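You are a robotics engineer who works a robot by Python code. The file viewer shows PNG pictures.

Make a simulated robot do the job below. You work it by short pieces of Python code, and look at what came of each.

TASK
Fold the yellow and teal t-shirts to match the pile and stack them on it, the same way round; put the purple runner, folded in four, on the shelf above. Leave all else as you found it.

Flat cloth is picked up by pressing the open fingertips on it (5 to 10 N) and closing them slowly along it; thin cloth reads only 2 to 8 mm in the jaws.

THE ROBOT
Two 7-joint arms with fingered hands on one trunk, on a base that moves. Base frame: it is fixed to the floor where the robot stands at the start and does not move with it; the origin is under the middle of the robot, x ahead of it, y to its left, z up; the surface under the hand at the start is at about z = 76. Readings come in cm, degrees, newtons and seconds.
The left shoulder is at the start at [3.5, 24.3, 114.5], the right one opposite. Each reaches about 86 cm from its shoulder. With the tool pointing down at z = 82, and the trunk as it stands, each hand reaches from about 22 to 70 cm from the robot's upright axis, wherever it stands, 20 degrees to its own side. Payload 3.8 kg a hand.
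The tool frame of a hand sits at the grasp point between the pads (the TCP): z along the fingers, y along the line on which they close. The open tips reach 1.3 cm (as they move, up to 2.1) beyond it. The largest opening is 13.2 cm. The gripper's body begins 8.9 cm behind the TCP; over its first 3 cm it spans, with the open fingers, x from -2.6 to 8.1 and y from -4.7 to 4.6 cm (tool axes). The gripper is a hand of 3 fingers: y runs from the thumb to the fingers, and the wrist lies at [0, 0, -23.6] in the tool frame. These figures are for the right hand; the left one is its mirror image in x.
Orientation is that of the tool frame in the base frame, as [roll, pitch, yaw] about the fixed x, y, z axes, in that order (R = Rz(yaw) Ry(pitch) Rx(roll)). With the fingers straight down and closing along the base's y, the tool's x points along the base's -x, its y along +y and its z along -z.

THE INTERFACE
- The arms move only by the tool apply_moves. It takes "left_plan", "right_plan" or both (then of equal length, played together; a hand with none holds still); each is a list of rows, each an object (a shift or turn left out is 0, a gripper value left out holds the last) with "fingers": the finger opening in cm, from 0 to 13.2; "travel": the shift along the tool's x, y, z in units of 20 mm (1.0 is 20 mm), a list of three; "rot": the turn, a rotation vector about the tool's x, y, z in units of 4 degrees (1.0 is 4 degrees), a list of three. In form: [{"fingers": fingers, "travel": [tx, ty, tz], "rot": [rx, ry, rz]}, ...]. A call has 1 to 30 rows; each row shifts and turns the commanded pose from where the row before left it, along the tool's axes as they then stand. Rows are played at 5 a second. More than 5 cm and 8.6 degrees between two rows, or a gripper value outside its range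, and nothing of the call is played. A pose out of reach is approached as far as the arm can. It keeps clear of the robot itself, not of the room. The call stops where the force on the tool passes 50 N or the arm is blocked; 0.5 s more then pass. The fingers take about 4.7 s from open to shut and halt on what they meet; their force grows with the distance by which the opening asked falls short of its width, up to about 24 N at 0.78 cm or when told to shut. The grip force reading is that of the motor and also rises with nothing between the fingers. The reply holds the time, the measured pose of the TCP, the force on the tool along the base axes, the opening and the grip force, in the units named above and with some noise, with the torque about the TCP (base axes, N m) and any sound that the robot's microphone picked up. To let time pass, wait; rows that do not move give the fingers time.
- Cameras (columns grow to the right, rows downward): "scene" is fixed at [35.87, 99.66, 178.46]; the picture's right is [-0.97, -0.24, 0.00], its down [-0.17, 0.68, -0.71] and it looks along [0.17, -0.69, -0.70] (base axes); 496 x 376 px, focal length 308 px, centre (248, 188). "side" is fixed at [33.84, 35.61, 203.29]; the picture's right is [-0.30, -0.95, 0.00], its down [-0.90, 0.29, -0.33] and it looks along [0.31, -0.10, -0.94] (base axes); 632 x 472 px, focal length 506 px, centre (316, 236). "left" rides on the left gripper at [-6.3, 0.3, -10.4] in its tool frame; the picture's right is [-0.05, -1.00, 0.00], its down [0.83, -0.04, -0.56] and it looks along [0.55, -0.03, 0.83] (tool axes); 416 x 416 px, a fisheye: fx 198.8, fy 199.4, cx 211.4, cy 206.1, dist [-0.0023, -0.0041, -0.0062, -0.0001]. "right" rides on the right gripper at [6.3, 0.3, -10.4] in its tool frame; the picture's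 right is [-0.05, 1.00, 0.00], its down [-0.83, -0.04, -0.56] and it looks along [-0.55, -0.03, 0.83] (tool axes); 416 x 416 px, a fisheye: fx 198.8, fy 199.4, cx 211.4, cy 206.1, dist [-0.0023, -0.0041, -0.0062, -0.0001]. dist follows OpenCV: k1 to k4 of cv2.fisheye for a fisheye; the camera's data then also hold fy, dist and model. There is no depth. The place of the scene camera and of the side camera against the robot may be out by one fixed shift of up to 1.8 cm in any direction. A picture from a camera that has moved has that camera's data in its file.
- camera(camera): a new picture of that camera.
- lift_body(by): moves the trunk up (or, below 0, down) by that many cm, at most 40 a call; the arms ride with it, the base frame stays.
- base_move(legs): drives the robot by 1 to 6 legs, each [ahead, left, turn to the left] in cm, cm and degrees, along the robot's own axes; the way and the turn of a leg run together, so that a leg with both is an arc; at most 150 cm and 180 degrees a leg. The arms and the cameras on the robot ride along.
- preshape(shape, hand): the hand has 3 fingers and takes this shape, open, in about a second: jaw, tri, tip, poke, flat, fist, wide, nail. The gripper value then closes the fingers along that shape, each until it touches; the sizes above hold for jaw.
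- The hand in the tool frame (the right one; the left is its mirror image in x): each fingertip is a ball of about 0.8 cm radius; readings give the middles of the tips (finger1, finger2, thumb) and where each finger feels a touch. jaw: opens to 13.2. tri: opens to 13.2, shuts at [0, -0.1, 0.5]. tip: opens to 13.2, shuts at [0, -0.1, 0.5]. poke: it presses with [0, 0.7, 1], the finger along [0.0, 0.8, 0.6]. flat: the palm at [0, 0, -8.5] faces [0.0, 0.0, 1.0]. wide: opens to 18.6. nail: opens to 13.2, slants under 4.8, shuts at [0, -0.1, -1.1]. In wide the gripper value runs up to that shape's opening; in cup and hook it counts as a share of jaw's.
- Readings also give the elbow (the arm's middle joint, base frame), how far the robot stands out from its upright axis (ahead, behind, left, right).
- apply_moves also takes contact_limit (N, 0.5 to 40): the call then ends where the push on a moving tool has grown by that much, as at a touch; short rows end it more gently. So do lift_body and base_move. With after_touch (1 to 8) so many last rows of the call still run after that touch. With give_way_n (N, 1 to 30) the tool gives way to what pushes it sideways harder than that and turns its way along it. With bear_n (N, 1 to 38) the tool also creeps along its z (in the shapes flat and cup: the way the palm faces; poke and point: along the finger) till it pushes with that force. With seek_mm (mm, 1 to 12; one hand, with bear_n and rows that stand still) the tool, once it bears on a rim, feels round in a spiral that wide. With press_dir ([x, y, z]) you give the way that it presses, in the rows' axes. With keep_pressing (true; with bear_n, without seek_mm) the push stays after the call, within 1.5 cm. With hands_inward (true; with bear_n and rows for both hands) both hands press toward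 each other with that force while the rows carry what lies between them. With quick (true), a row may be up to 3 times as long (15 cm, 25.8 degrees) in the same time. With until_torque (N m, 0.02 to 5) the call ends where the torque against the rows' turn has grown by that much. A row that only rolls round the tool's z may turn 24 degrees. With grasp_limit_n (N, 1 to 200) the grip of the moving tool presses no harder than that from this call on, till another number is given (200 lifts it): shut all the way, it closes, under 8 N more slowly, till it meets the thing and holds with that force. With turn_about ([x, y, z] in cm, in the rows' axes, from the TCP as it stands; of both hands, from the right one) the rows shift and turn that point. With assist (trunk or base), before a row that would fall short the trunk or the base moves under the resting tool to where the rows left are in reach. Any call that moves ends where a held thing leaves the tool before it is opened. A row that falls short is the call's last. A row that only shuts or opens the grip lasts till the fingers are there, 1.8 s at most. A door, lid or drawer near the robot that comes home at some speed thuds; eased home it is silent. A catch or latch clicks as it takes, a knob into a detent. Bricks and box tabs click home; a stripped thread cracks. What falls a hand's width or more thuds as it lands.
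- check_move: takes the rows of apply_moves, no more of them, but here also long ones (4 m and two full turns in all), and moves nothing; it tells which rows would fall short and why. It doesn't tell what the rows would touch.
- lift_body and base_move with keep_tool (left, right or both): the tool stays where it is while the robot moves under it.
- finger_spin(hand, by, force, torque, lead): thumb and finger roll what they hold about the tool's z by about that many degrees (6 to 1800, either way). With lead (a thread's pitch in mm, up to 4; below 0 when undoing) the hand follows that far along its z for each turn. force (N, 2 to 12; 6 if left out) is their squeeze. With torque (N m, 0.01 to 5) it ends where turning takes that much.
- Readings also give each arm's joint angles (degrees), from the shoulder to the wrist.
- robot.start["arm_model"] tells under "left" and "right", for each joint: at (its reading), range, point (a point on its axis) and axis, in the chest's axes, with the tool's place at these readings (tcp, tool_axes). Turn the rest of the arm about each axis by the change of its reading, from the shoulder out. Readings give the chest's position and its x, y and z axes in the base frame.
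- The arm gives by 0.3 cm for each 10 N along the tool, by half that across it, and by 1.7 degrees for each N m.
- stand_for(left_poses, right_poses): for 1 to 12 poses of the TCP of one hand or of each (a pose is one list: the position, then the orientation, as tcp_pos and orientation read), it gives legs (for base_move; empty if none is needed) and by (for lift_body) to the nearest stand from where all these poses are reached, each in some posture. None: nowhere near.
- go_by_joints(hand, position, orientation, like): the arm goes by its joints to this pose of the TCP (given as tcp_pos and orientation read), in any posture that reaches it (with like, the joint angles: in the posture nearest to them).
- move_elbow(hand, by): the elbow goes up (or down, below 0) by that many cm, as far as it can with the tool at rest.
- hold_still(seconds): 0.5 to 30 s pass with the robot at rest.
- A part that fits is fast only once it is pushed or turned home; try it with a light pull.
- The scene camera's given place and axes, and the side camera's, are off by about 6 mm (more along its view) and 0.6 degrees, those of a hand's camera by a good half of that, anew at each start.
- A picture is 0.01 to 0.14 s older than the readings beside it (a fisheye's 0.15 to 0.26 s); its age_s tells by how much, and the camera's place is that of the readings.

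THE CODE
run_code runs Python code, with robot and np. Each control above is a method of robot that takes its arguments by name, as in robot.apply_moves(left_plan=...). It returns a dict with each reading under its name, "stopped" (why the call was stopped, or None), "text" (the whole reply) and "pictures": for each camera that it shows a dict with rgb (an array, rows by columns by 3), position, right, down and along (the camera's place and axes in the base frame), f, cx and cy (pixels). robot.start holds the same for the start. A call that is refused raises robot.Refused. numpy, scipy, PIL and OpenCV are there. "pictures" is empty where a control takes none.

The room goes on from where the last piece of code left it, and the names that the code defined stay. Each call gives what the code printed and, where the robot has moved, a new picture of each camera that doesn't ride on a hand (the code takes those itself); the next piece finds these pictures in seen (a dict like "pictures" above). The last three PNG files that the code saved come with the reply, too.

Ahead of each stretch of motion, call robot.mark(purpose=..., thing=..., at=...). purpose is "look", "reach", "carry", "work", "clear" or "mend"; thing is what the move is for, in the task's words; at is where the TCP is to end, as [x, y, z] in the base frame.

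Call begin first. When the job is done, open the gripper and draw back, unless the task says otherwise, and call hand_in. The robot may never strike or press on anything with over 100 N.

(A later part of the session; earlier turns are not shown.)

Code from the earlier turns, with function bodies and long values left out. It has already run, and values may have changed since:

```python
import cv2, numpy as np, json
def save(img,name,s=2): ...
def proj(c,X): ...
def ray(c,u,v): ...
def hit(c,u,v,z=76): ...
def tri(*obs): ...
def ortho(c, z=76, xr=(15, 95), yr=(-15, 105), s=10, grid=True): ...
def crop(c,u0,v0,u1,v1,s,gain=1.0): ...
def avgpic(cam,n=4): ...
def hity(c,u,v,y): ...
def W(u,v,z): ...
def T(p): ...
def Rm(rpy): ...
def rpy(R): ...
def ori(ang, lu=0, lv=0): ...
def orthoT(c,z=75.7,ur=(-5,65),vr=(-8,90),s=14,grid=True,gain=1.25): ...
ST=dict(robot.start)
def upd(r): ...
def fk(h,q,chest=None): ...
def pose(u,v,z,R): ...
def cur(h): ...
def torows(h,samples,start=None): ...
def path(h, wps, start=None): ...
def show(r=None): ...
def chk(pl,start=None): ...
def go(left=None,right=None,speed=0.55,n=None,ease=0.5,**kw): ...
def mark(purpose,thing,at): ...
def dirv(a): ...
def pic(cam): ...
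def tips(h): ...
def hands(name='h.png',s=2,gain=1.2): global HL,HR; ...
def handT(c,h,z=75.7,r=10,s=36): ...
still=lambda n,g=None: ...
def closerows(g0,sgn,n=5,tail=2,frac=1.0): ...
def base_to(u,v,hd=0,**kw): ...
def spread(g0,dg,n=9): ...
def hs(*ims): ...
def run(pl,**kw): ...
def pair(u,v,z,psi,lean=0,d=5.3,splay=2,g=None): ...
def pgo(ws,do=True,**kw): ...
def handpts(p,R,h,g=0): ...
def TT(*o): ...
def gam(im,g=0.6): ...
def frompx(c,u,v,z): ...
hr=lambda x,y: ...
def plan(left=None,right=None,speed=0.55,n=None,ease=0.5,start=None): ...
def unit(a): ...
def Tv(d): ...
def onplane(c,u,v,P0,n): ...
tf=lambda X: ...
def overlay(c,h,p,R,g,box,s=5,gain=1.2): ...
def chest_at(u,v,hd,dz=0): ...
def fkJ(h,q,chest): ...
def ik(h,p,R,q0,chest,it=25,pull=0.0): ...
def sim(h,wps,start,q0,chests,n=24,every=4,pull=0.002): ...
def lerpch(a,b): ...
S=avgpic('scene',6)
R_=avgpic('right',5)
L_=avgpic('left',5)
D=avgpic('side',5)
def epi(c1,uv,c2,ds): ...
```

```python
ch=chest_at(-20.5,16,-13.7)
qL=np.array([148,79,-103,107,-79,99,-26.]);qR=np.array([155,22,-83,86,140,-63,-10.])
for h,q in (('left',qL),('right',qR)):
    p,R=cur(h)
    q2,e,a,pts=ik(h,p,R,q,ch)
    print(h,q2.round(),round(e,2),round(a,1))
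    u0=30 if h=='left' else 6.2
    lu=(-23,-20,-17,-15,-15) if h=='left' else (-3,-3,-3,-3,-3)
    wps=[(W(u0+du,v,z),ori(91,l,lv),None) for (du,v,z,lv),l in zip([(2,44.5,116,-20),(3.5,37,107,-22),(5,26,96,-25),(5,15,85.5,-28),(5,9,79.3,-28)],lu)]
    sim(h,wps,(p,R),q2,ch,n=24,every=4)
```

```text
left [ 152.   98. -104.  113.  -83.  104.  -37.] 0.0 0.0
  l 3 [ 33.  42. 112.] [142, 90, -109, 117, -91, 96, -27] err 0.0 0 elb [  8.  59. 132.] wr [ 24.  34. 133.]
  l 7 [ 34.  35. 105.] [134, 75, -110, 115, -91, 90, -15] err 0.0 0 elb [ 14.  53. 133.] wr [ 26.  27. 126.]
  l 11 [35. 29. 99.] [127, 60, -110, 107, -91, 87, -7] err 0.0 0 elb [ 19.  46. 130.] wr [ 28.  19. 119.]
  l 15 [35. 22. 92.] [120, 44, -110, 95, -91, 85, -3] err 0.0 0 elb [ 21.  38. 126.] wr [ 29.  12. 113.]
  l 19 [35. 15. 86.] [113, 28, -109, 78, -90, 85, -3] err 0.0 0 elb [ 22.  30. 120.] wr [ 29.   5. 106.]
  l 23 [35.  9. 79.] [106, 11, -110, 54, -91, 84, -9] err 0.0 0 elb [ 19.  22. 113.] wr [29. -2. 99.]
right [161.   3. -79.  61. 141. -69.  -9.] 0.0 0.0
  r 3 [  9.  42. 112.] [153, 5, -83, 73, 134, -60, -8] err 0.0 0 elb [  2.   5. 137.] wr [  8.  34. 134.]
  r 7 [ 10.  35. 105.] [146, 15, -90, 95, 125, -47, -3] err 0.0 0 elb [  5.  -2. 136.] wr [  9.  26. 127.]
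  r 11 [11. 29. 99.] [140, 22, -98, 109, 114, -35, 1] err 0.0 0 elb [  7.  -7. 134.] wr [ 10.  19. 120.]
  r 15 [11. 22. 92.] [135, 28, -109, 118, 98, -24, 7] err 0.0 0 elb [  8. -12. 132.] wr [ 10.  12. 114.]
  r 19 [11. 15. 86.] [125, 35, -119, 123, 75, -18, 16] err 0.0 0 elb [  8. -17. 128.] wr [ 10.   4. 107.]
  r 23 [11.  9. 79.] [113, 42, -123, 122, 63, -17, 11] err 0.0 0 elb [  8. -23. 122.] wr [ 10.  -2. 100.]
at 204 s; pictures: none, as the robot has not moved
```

```python
mark('mend','teal t-shirt',W(35,9,79.3))
r=go([(W(32.3,44,115.5),ori(92,-21,-18),None),(W(33.3,40,110),ori(91,-20,-21),None)],[(W(8.6,44,115.5),ori(91,-3,-22),None),(W(9.6,40,110),ori(91,-3,-22),None)],n=7)
r=base_to(-20.5,16,-13.7,keep_tool='both')
show()
wl=[(W(34.6,28,98),ori(91,-17,-25),None),(W(35,15,85.5),ori(91,-15,-28),None),(W(35,9,79.6),ori(91,-15,-28),None)]
wr=[(W(10.9,28,98),ori(91,-3,-25),None),(W(11.3,15,85.5),ori(91,-3,-28),None),(W(11.3,9,79.6),ori(91,-3,-28),None)]
pl=plan(wl,wr,n=20)
print(chk(pl))
```

```text
leg [  4.7 -10.2   0. ] stopped in leg 1: the robot was blocked (the scanner: something stands in the base's way); the commanded pose is now the measured one
left uvz [ 33.2  40.  110. ] ang 95 lean u -21 v -22 gap 0.68 grip 24.3 F [-0.4, -0.7, -0.6] elb [ 11.  58. 134.] q [139, 78, -110, 112, -88, 92, -21]
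right uvz [  9.6  40.  110. ] ang 91 lean u -3 v -22 gap 0.58 grip 24.5 F [0.2, 0.4, 0.0] elb [  4.   2. 136.] q [145, 14, -83, 89, 126, -56, -4]
t 210.2 stopped stopped in leg 1: the robot was blocked (the scanner: something stands in the base's way); the commanded pose is now the measured one base [-20.9  19.5] -13.9 chest [-20.3  19.3 115.6]
every row is in reach
left fingertips at the last pose, as now bent (base frame): [[62.8, 5.5, 80.0], [60.5, 5.2, 79.3], [61.8, 4.2, 79.3]]
right fingertips at the last pose, as now bent (base frame): [[36.9, 1.8, 79.6], [39.3, 2.0, 79.6], [38.3, 0.7, 79.3]]
None
at 210 s; pictures: scene, side
```

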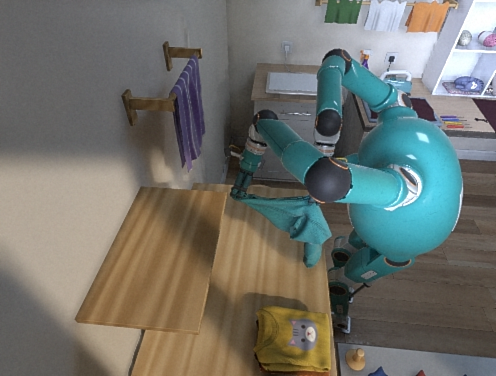

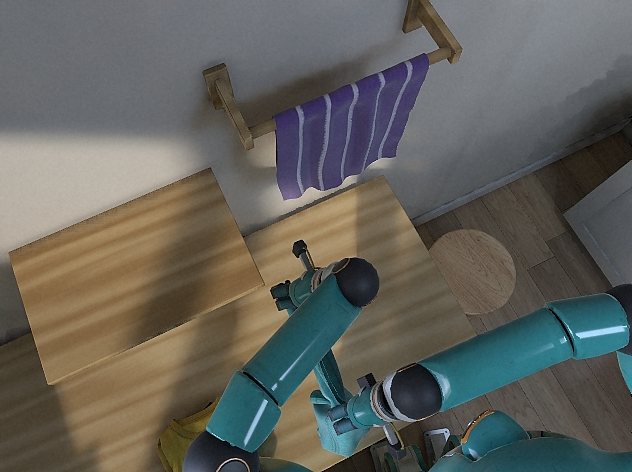

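```python
r=run(pl)
show()
D=avgpic('side',3);S=avgpic('scene',3);hands()
save(hs(crop(D,240,200,480,472,3,1.2),crop(S,180,160,360,364,4,1.1)),'d.png',1)
```

```text
left uvz [35.   9.  79.6] ang 95 lean u -17 v -29 gap 0.68 grip 24.0 F [-0.1, -0.6, -0.7] elb [ 15.  22. 111.] q [103, 1, -110, 35, -89, 85, -17]
right uvz [11.3  8.9 79.6] ang 92 lean u -3 v -28 gap 0.58 grip 23.7 F [-0.4, 0.5, 0.5] elb [  5. -22. 123.] q [112, 46, -125, 121, 74, -16, -5]
t 214.5 stopped None base [-20.9  19.5] -13.9 chest [-20.3  19.3 115.6]
at 215 s; pictures: scene, side, h.png, d.png
```

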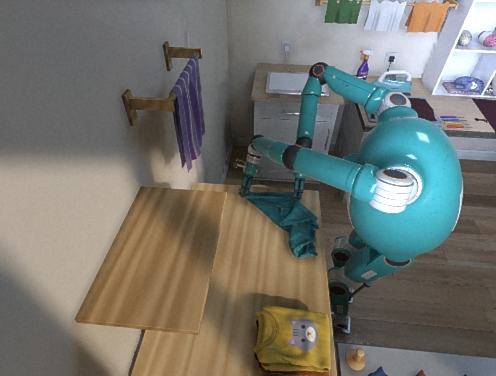

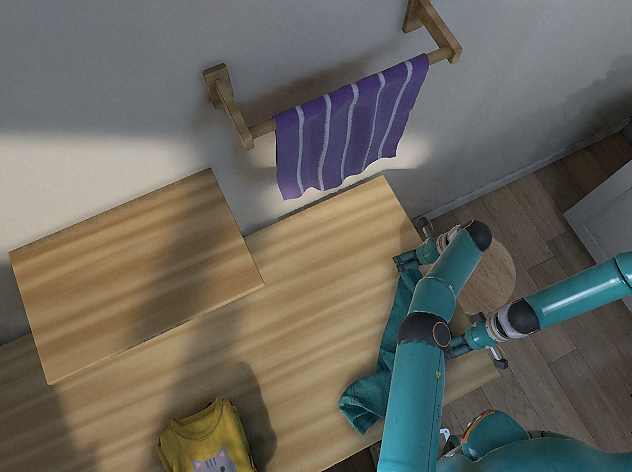

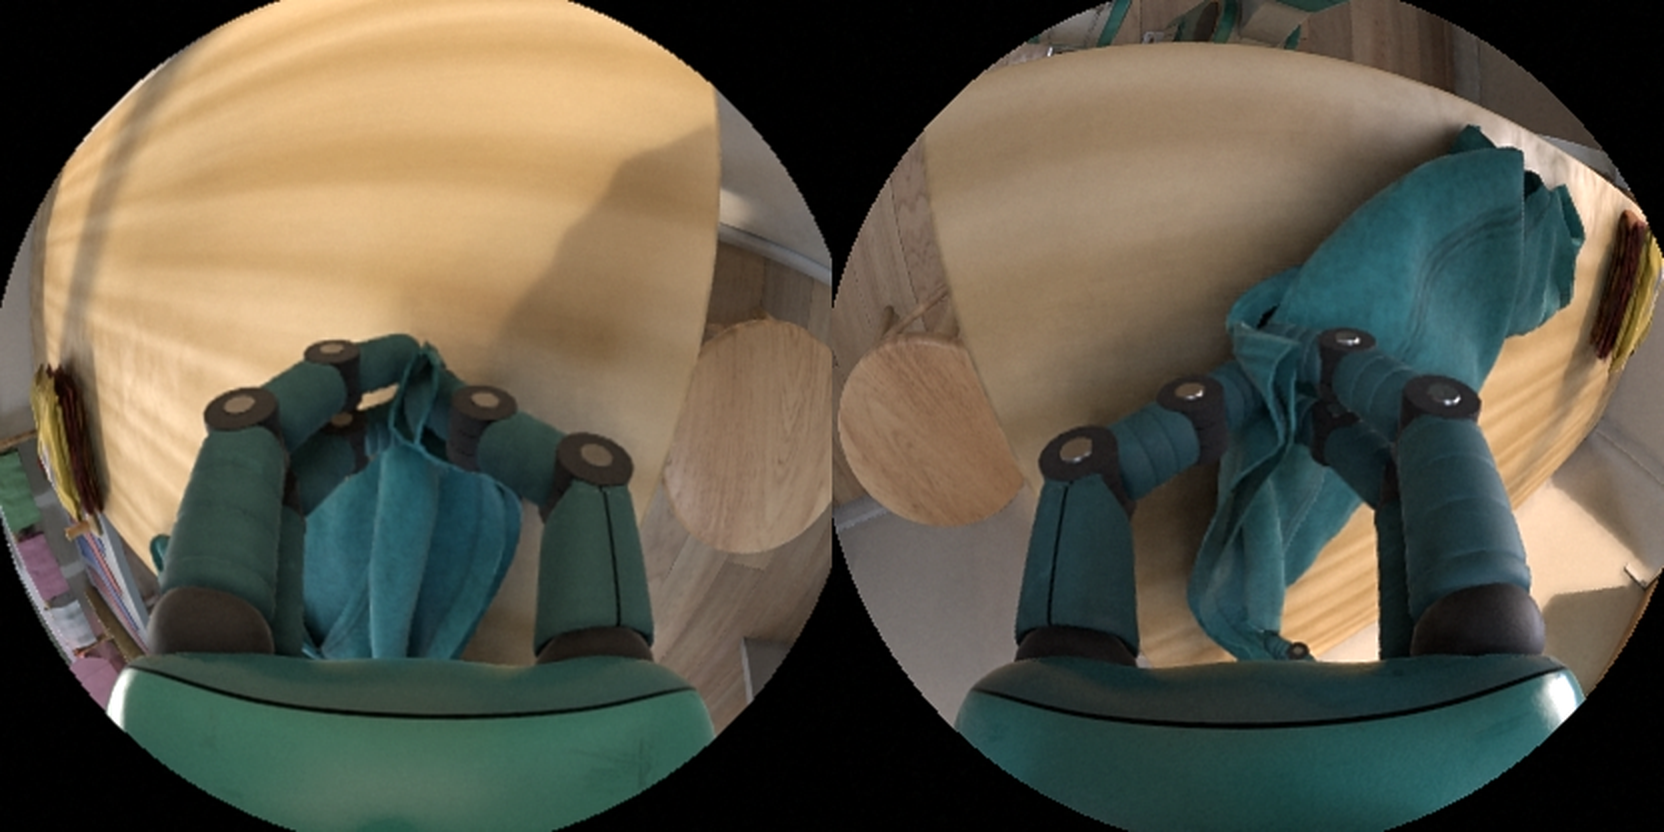

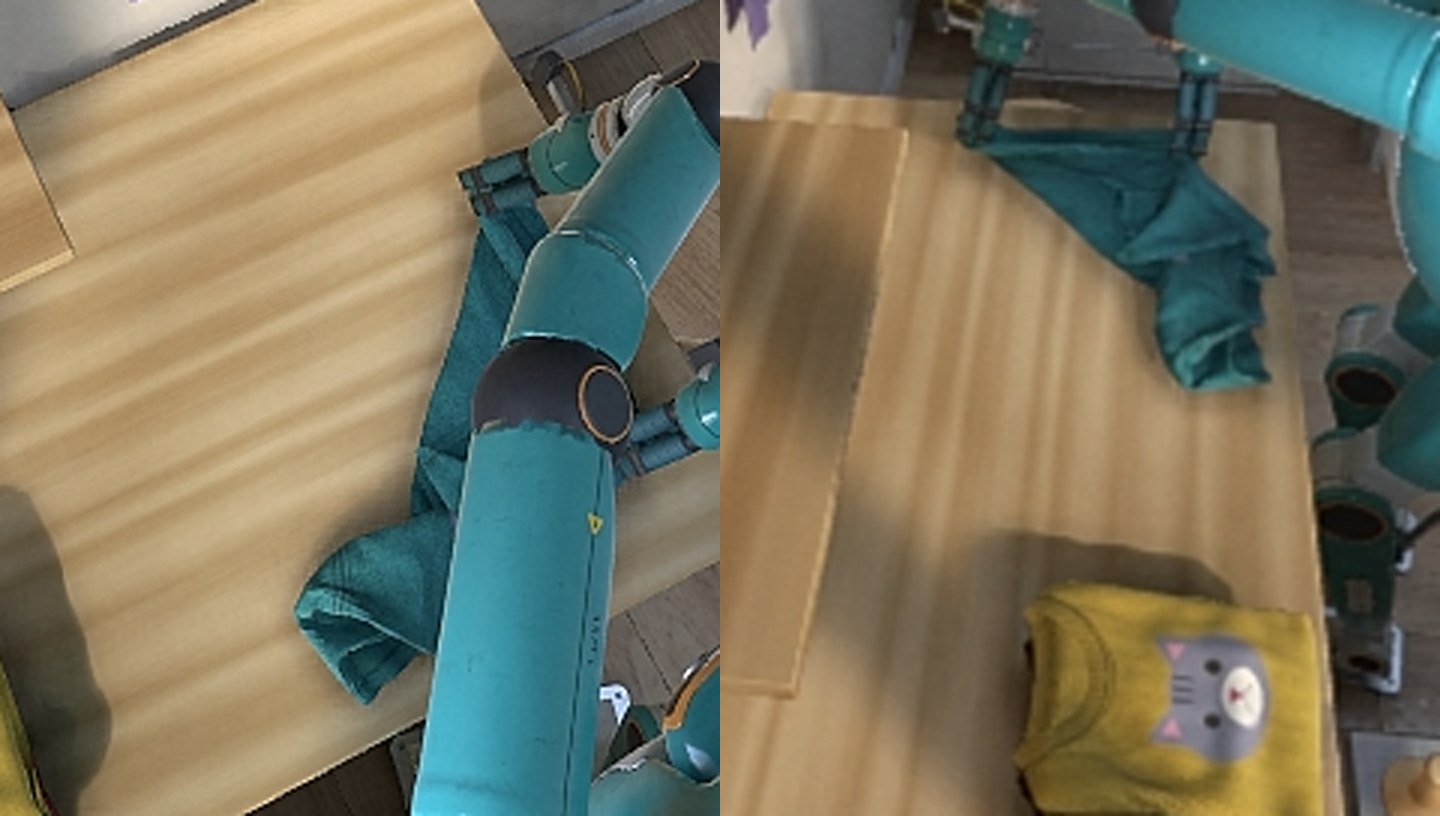

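```python
S=avgpic('scene',6);R_=avgpic('right',5);D=avgpic('side',4)
a=orthoT(S,78,(-3,42),(0,52),16,1.5); b=orthoT(R_,78,(-3,42),(0,52),16,1.5)
save(hs(a,b),'o.png',1)
save(gam(crop(R_,170,40,400,260,5,1.0),0.65),'r.png',1)
save(gam(crop(S,235,180,330,265,12,1.0),0.65),'s.png',1)
```

```text
at 215 s; pictures: o.png, r.png, s.png
```

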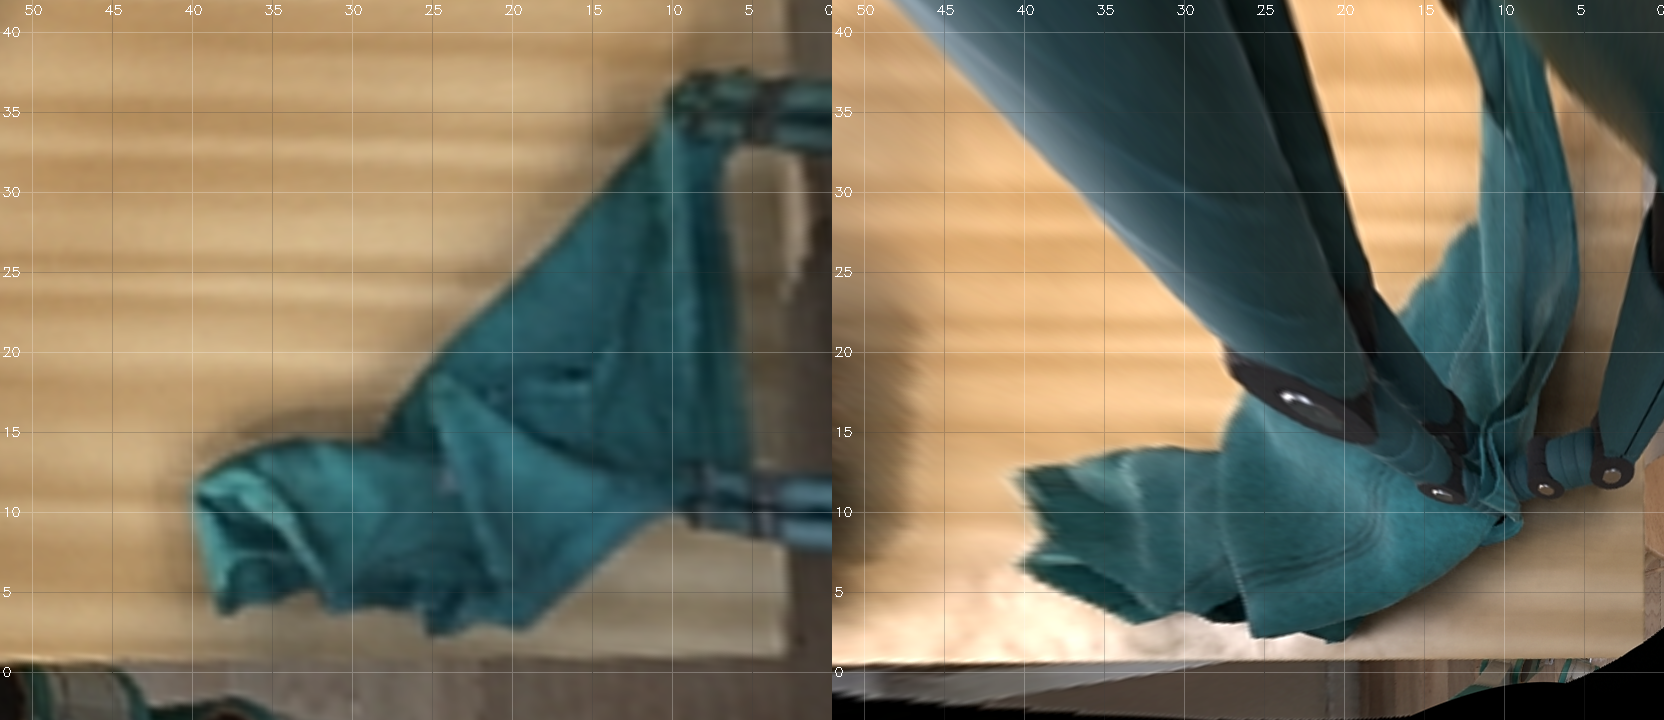

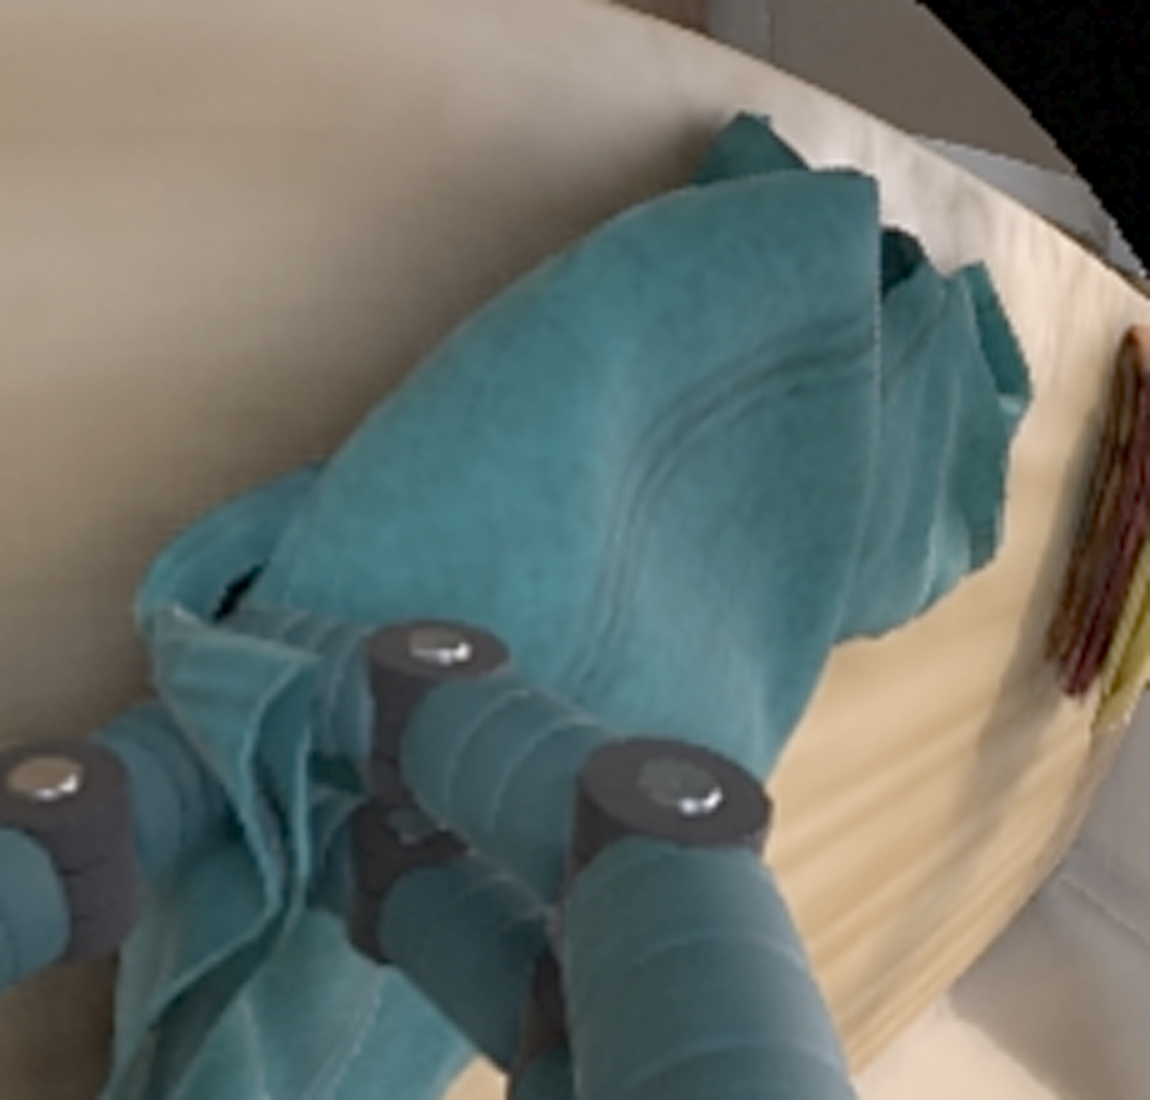

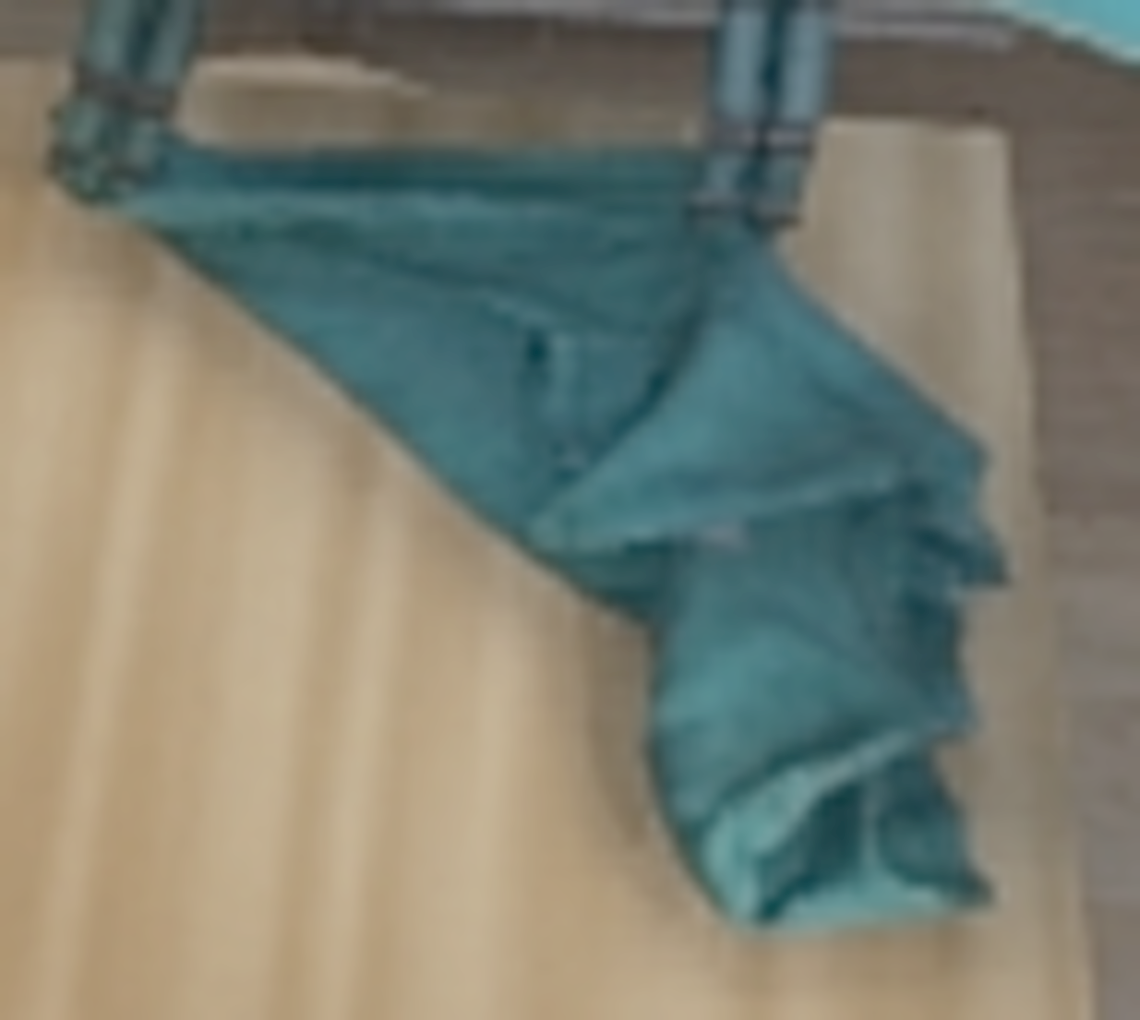

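```python
p,R=cur('right')
mark('mend','teal t-shirt',p+R[:,1]*1.5)
rows=[{'fingers':0.6+3.2*(i+1)/5,'travel':[0,0.32/2,0]} for i in range(5)]+[{'fingers':3.8}]*2
r=upd(robot.apply_moves(right_plan=rows));show()
R_=avgpic('right',4);S=avgpic('scene',4)
save(gam(crop(R_,130,80,360,330,5,1.0),0.65),'r.png',1)
save(gam(crop(S,235,180,330,265,10,1.0),0.65),'s.png',1)
```

```text
left uvz [35.   9.  79.6] ang 95 lean u -17 v -29 gap 0.68 grip 23.9 F [0.1, -0.7, -0.8] elb [ 15.  22. 111.] q [103, 1, -110, 36, -89, 85, -17]
right uvz [11.2 10.4 80.4] ang 92 lean u -3 v -28 gap 3.82 grip 0.0 F [-0.5, 0.1, 0.3] elb [  6. -21. 123.] q [112, 45, -123, 121, 74, -18, -2]
t 216.3 stopped None base [-20.9  19.5] -13.9 chest [-20.3  19.3 115.6]
at 216 s; pictures: scene, side, r.png, s.png
```

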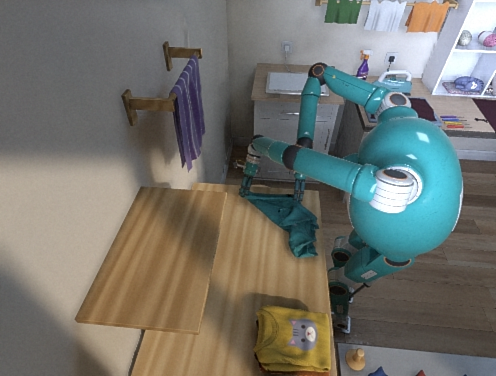

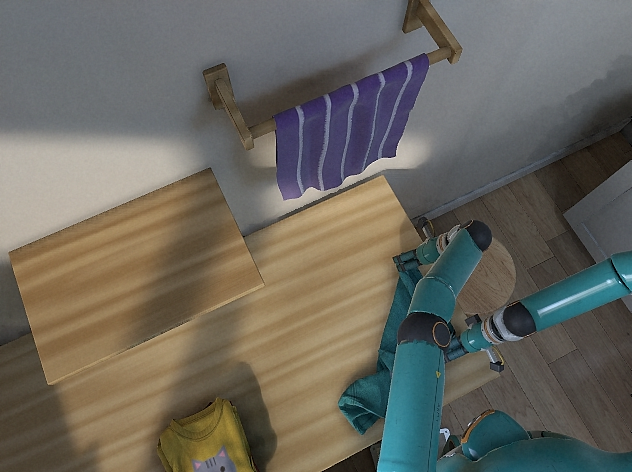

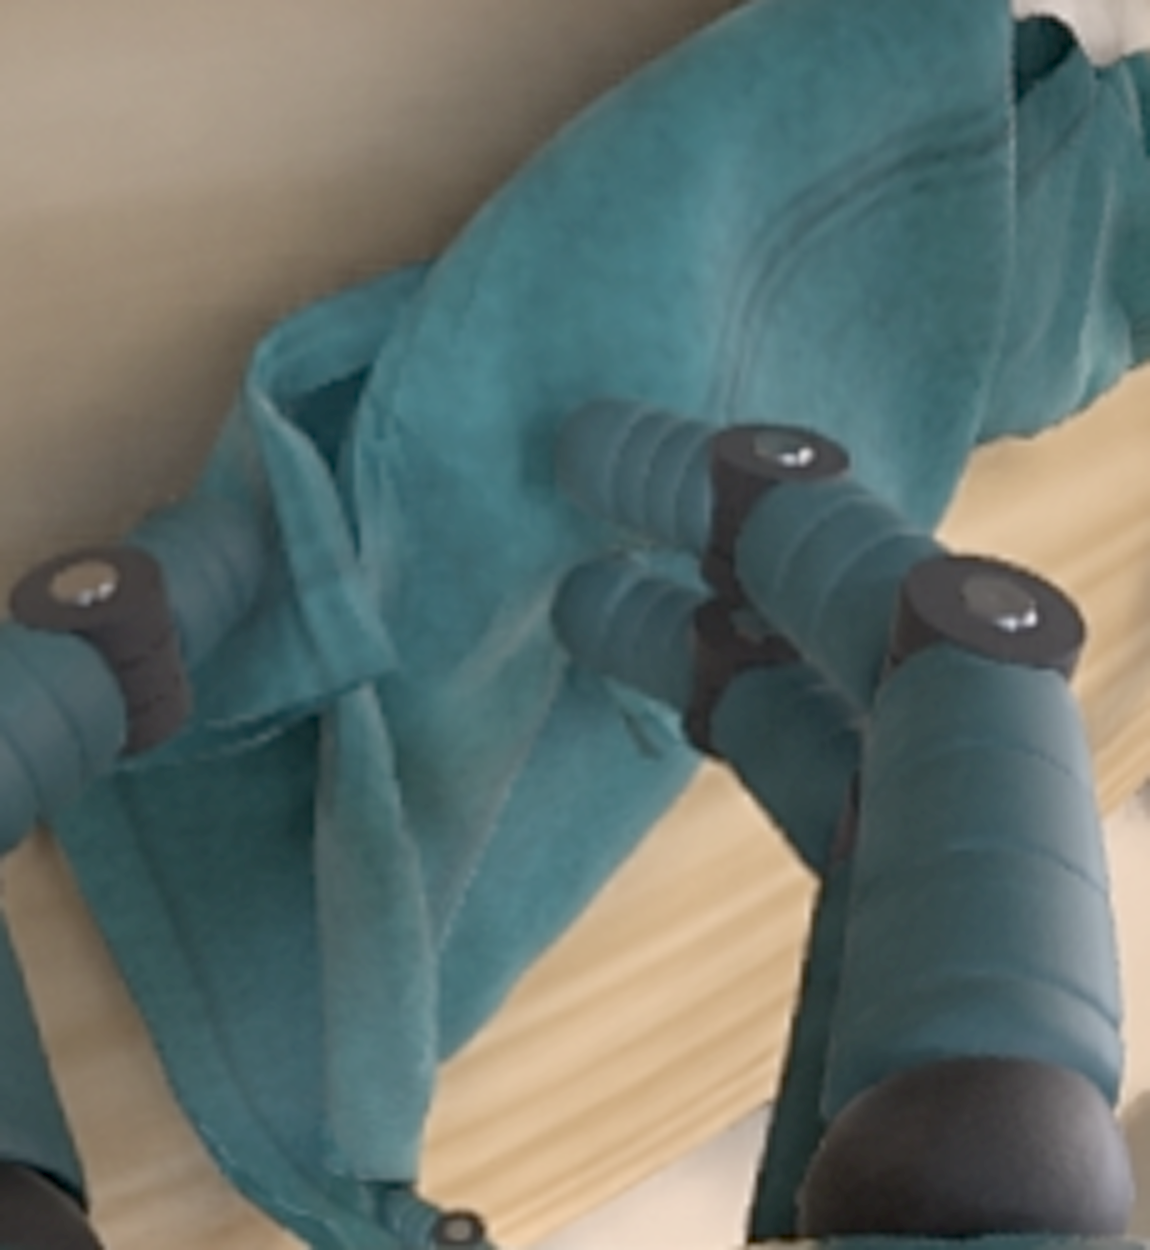

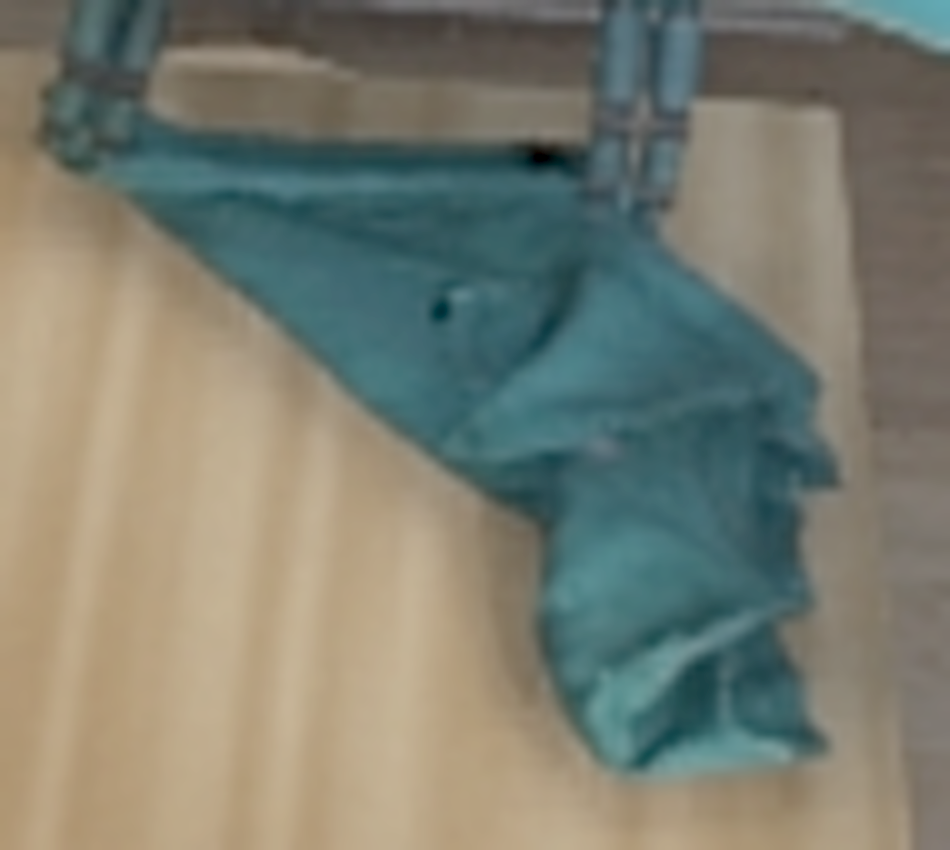

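```python
R0=R_
p,R=cur('right')
r=upd(robot.apply_moves(right_plan=[{'travel':[0,0,-0.25]}]*2));show()
R_=avgpic('right',4)
save(hs(gam(crop(R0,130,120,290,280,5,1.0),0.6),gam(crop(R_,130,120,290,280,5,1.0),0.6)),'r.png',1)
```

```text
left uvz [35.   9.  79.6] ang 95 lean u -17 v -29 gap 0.68 grip 24.4 F [0.2, -0.8, -0.8] elb [ 15.  22. 111.] q [103, 1, -110, 36, -89, 85, -17]
right uvz [11.2 10.  81.3] ang 92 lean u -3 v -28 gap 3.85 grip 0.0 F [-0.8, 0.2, 0.5] elb [  5. -21. 124.] q [115, 46, -124, 122, 76, -16, -3]
t 217.1 stopped None base [-21.   19.5] -13.9 chest [-20.3  19.3 115.6]
at 217 s; pictures: scene, side, r.png
```

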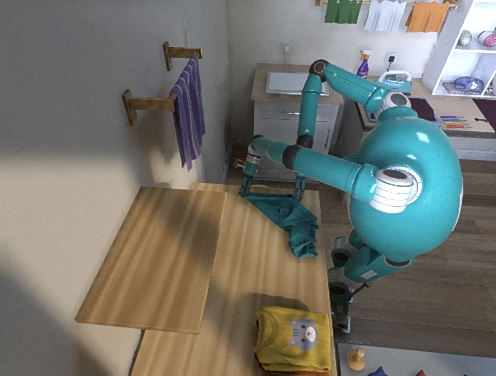

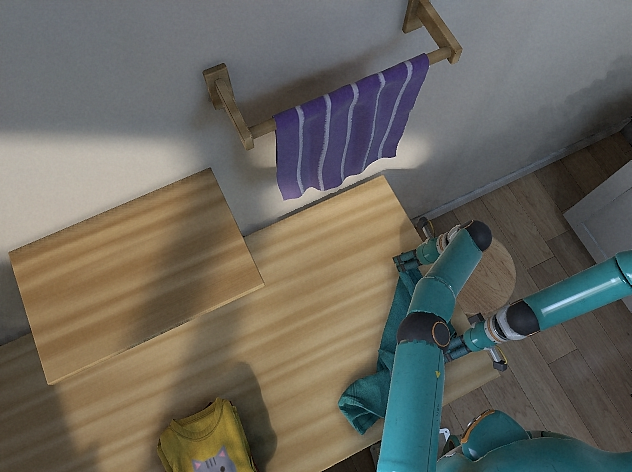

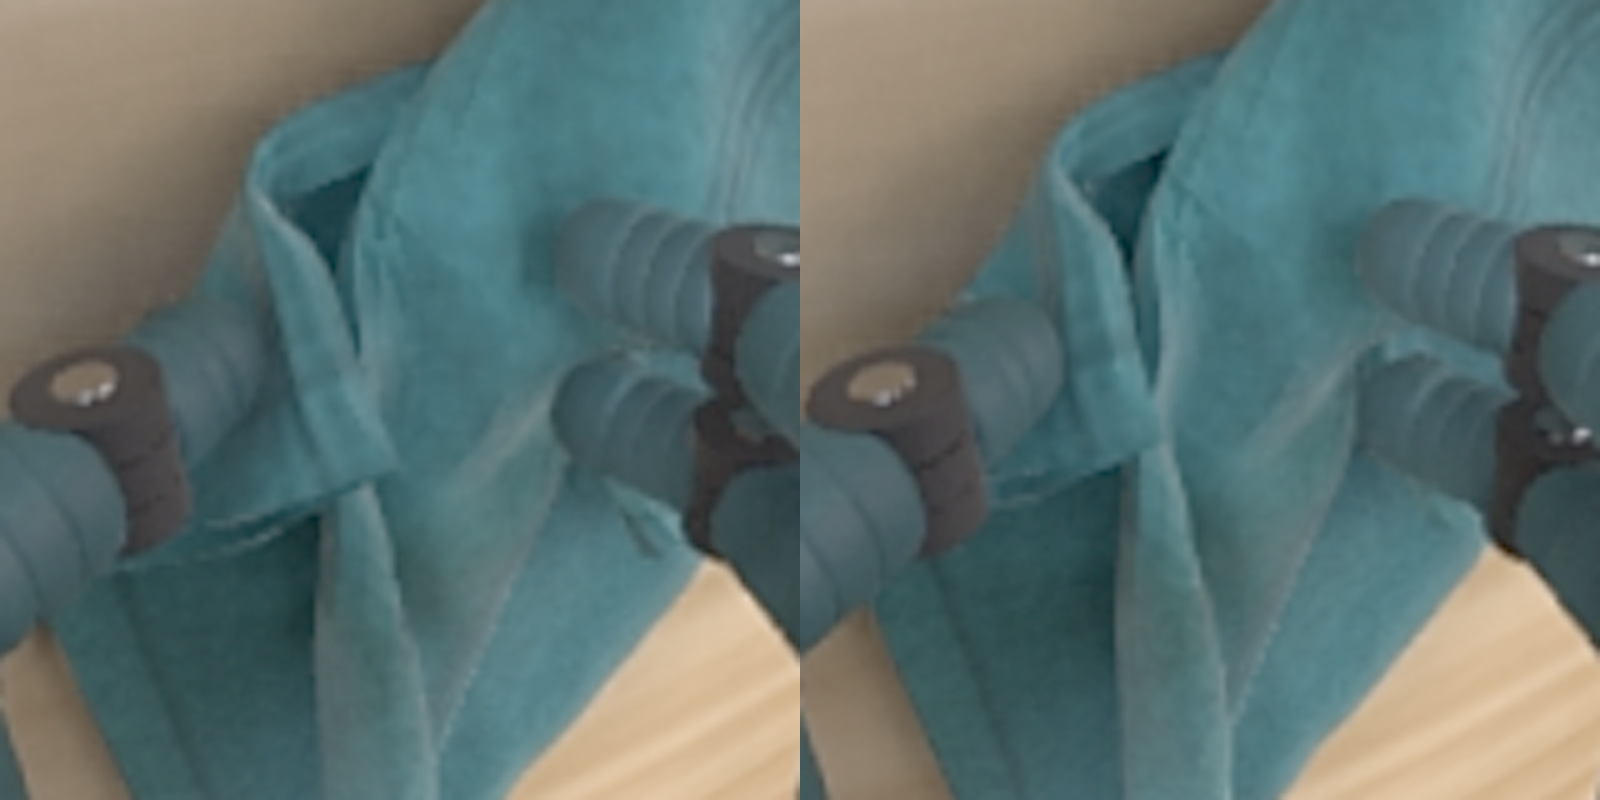

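```python
def match(c0,c1,u,v,w=6,s=6,rng=14):
    g=lambda c:cv2.resize(cv2.cvtColor(c['rgb'].astype(np.uint8),cv2.COLOR_RGB2GRAY).astype(np.float32),None,fx=s,fy=s,interpolation=cv2.INTER_CUBIC)
    a,b=g(c0),g(c1);x,y=int(round((u+.5)*s)),int(round((v+.5)*s))
    t=a[y-w*s:y+w*s,x-w*s:x+w*s];im=b[y-(w+rng)*s:y+(w+rng)*s,x-(w+rng)*s:x+(w+rng)*s]
    m=cv2.matchTemplate(im,t,cv2.TM_CCOEFF_NORMED);_,mx,_,l=cv2.minMaxLoc(m)
    return u+(l[0]-rng*s)/s,v+(l[1]-rng*s)/s,mx
p,R=cur('right')
for nm,uv in dict(mark=(206,163),fold=(181,157),join=(215,133),corner=(207,213),stitch=(194,198),tabv=(214,270)).items():
    u,v,m=match(R0,R_,*uv);x,e=tri((R0,*uv),(R_,u,v));print(nm,uv,round(u,1),round(v,1),round(m,2),T(x).round(1),(R.T@(x-p)).round(1),e)
for d in (11,12,13,14,15):
    x=R_['position']+d*ray(R_,201,207);print(d,T(x).round(1),(R.T@(x-p)).round(1), proj(S,x).round(1))
S=avgpic('scene',6);D=avgpic('side',6)
save(hs(gam(crop(S,280,180,320,220,16,1.0),0.6),gam(crop(D,430,325,480,365,16,1.0),0.6)),'s.png',1)
```

```text
mark (206, 163) 205.7 158.7 0.92 [10.1 11.4 77.9] [ 1.3 -0.3  3.6] [0.01, 0.01]
fold (181, 157) 181.2 153.5 0.94 [10.3 10.4 75.1] [ 1.2 -2.5  5.6] [0.03, 0.03]
join (215, 133) 213.8 130.8 0.98 [ 8.3 12.7 76.8] [3.1 0.4 5.1] [0.01, 0.01]
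corner (207, 213) 206.3 204.7 0.66 [12.  10.  80.7] [-0.8 -0.3  0.5] [0.0, 0.0]
stitch (194, 198) 188.3 193.8 0.9 [ 8.4  7.8 83.9] [ 2.6 -0.7 -3.5] [0.2, 0.2]
tabv (214, 270) 213.0 264.2 0.94 [24.8 12.4 76.6] [-13.3  -0.4   6. ] [0.02, 0.02]
11 [10.9  8.9 82.1] [ 0.2 -0.5 -1.2] [298.  191.8]
12 [11.5  9.2 81.4] [-0.3 -0.6 -0.4] [296.5 193.4]
13 [12.1  9.6 80.6] [-0.9 -0.7  0.4] [294.9 194.9]
14 [12.7  9.9 79.9] [-1.4 -0.8  1.3] [293.4 196.5]
15 [13.3 10.2 79.1] [-2.  -0.9  2.1] [291.9 198.1]
at 217 s; pictures: s.png
```

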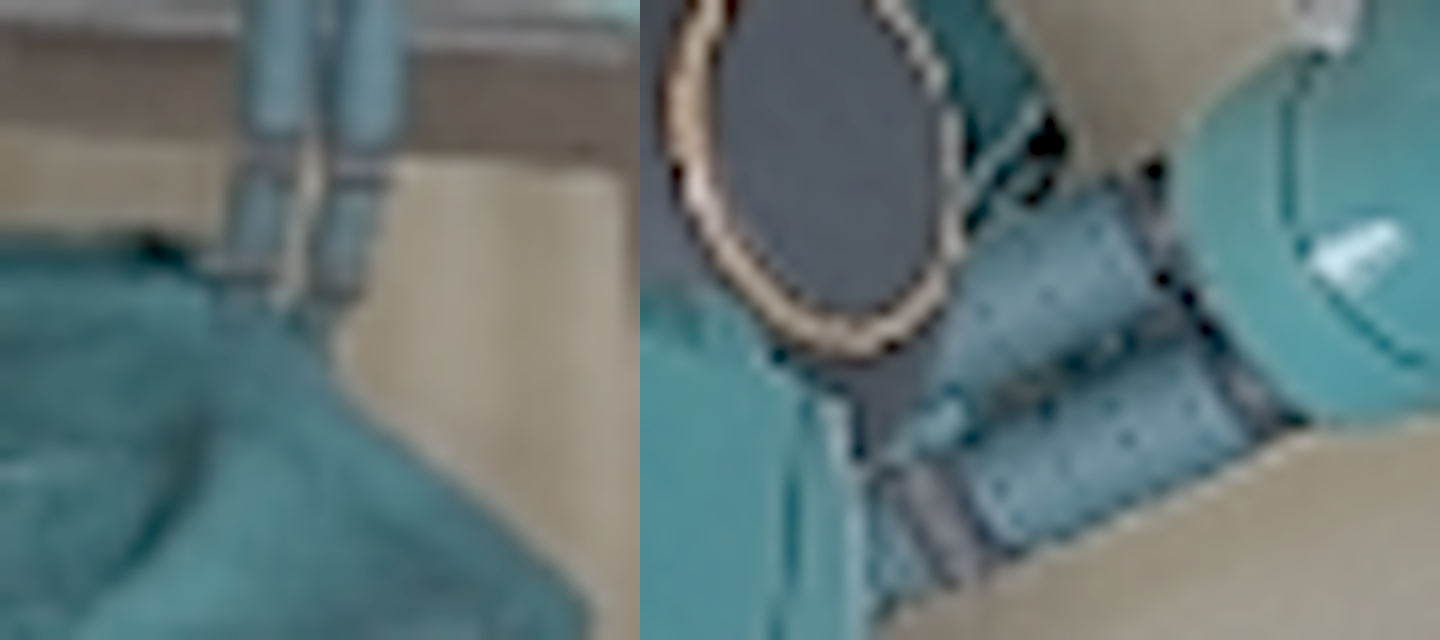

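```python
p,R=cur('right')
mark('mend','teal t-shirt',p+R@np.array([-.3,-.8,.6]))
rows=[{'fingers':max(0,3.85*(1-(i+1)/6)),'travel':[-0.3/6/2,-0.8/6/2,(0.6/3/2 if i<3 else 0)]} for i in range(6)]+[{'fingers':0.0}]*2
r=upd(robot.apply_moves(right_plan=rows));show()
Ra=avgpic('right',3)
save(gam(crop(Ra,130,100,330,300,5,1.0),0.6),'r.png',1)
```

```text
left uvz [35.   9.  79.6] ang 95 lean u -17 v -29 gap 0.68 grip 23.3 F [0.1, -0.8, -1.0] elb [ 15.  22. 111.] q [103, 1, -110, 36, -89, 85, -17]
right uvz [11.6  9.5 80.4] ang 92 lean u -3 v -28 gap 0.0 grip 0.1 F [-0.7, 0.4, 0.5] elb [  6. -21. 124.] q [114, 46, -125, 121, 76, -15, -4]
t 219.3 stopped None base [-20.9  19.5] -13.9 chest [-20.3  19.3 115.6]
at 219 s; pictures: scene, side, r.png
```

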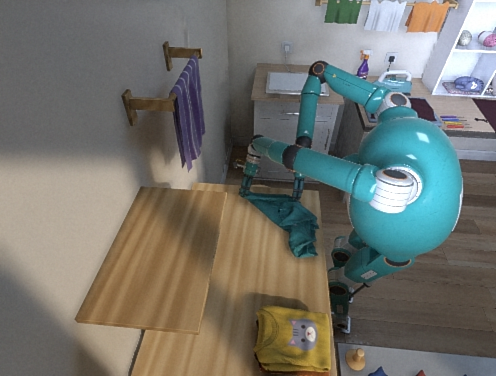

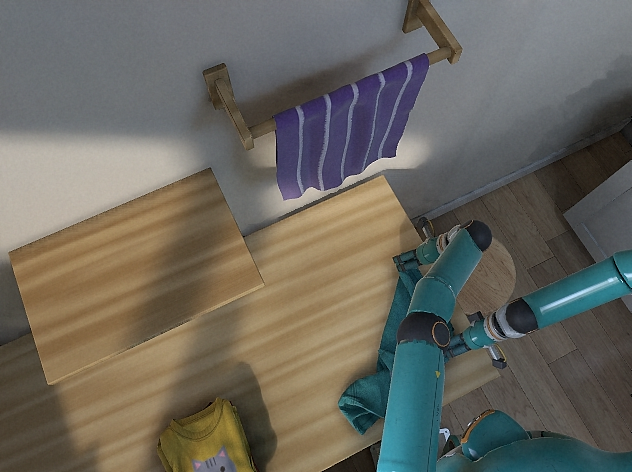

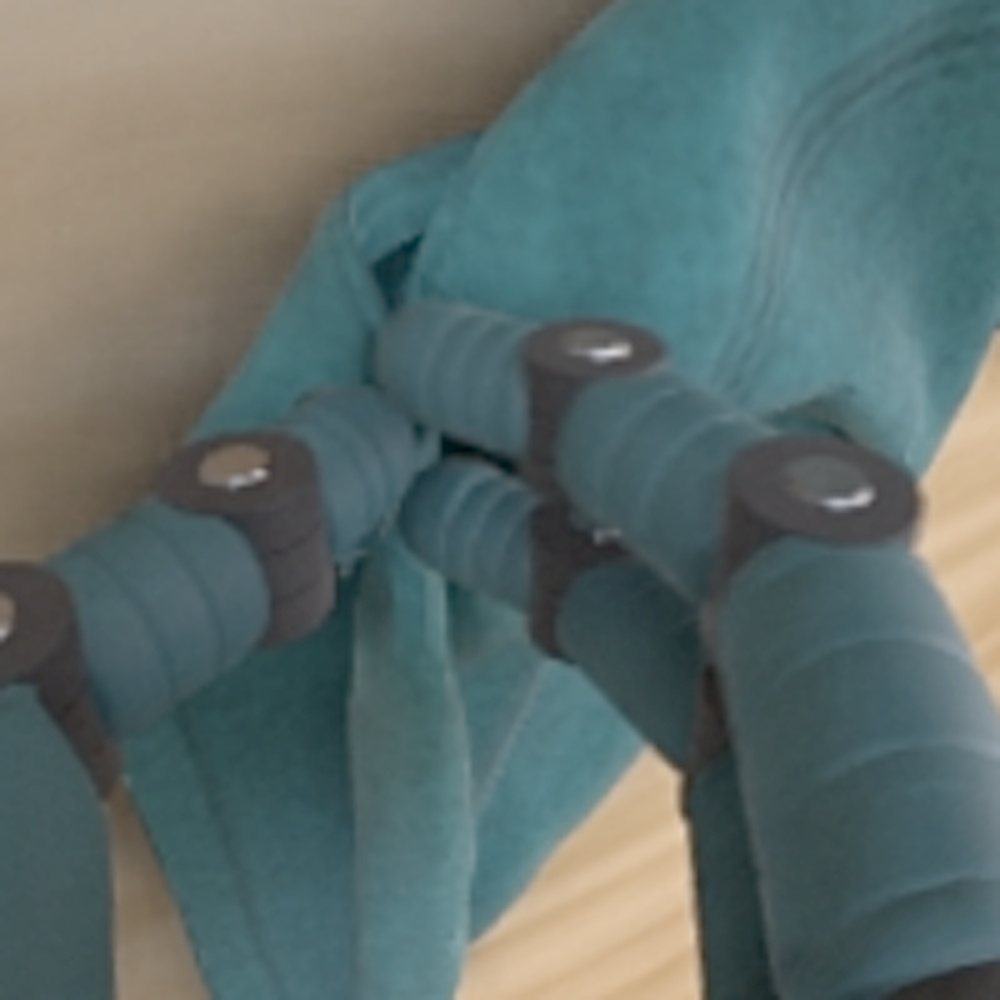

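```python
mark('mend','teal t-shirt sleeves',W(24,22,90))
pl_,Rl=cur('left');pr_,Rr=cur('right')
wl=[(W(35,8.6,79.7),Rl,2.4),(W(35,6.8,82.5),ori(98,-15,-27),2.8),(W(31,12,89),ori(120,-10,-15),3.0),(W(23,22,91),ori(150,-3,0),3.0)]
wr=[(pr_+np.array([0,0,1.5]),Rr,1.0),(W(11,11,86),ori(91,-3,-25),2.0),(W(9,20,91),ori(90,0,-25),2.8),(W(7,33,91),ori(90,0,-28),3.0)]
pl=plan(wl,wr,n=16);chk(pl)
qL=np.array(ST['left joints'] if 'left joints' in ST else [103,1,-110,36,-89,85,-17.]);qR=np.array([114,46,-125,121,76,-15,-4.])
ch=chest_at(-20.9,19.5,-13.9)
sim('left',wl,cur('left'),np.array([103,1,-110,36,-89,85,-17.]),ch,n=16,every=4);sim('right',wr,cur('right'),qR,ch,n=16,every=4)
print(list(ST.keys()))
```

```text
every row is in reach
left fingertips at the last pose, as now bent (base frame): [[47.8, 17.1, 90.7], [47.0, 14.8, 90.7], [48.5, 15.5, 91.0]]
right fingertips at the last pose, as now bent (base frame): [[29.3, 24.5, 90.7], [31.6, 25.2, 90.8], [30.6, 23.9, 90.3]]
  l 3 [34.  8. 85.] [112, 11, -105, 51, -85, 86, 2] err 0.0 0 elb [ 18.  24. 117.] wr [ 29.  -1. 107.]
  l 7 [31. 12. 89.] [116, 30, -102, 81, -84, 81, 27] err 0.0 0 elb [ 21.  33. 123.] wr [ 27.   6. 112.]
  l 11 [27. 17. 90.] [116, 44, -101, 99, -82, 75, 46] err 0.0 0 elb [ 21.  41. 125.] wr [ 25.  13. 114.]
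  l 15 [23. 22. 91.] [115, 60, -100, 118, -85, 67, 63] err 0.0 0 elb [ 20.  50. 126.] wr [ 22.  22. 115.]
  r 3 [11. 12. 87.] [125, 47, -121, 127, 89, -22, -5] err 0.0 0 elb [  5. -20. 129.] wr [ 10.   2. 108.]
  r 7 [ 9. 18. 91.] [129, 40, -111, 126, 96, -27, 1] err 0.0 0 elb [  6. -15. 130.] wr [  9.   8. 112.]
  r 11 [ 8. 25. 91.] [129, 29, -106, 121, 93, -27, 13] err 0.0 0 elb [  8.  -9. 130.] wr [  8.  15. 112.]
  r 15 [ 7. 33. 91.] [129, 18, -101, 113, 90, -29, 20] err 0.0 0 elb [  9.  -3. 128.] wr [  7.  22. 112.]
['stopped', 'text', 'time_s', 'left_tcp_pos', 'left_orientation', 'left_wrist_force', 'left_wrist_torque', 'left_finger_gap', 'left_gripper_force', 'left_shape', 'left_fingertips', 'left_joint angles', 'left_elbow', 'right_tcp_pos', 'right_orientation', 'right_wrist_force', 'right_wrist_torque', 'right_finger_gap', 'right_gripper_force', 'right_shape', 'right_fingertips', 'right_joint angles', 'right_elbow', 'trunk travel left (down, up)', 'robot x, y, heading', 'stands out', 'chest position', 'chest axes', 'pictures', 'arm_model', "left joints allow a turn about the tool's z of", "right joints allow a turn about the tool's z of", 'left_mean force', 'right_mean force', 'left hand out of reach, approached as far as the arm can', 'stopped in row 5 (right hand)', 'stopped in row 6 (right hand)', 'cut short', 'stops so far', 'stopped in leg 1']
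at 219 s; pictures: scene, side
```

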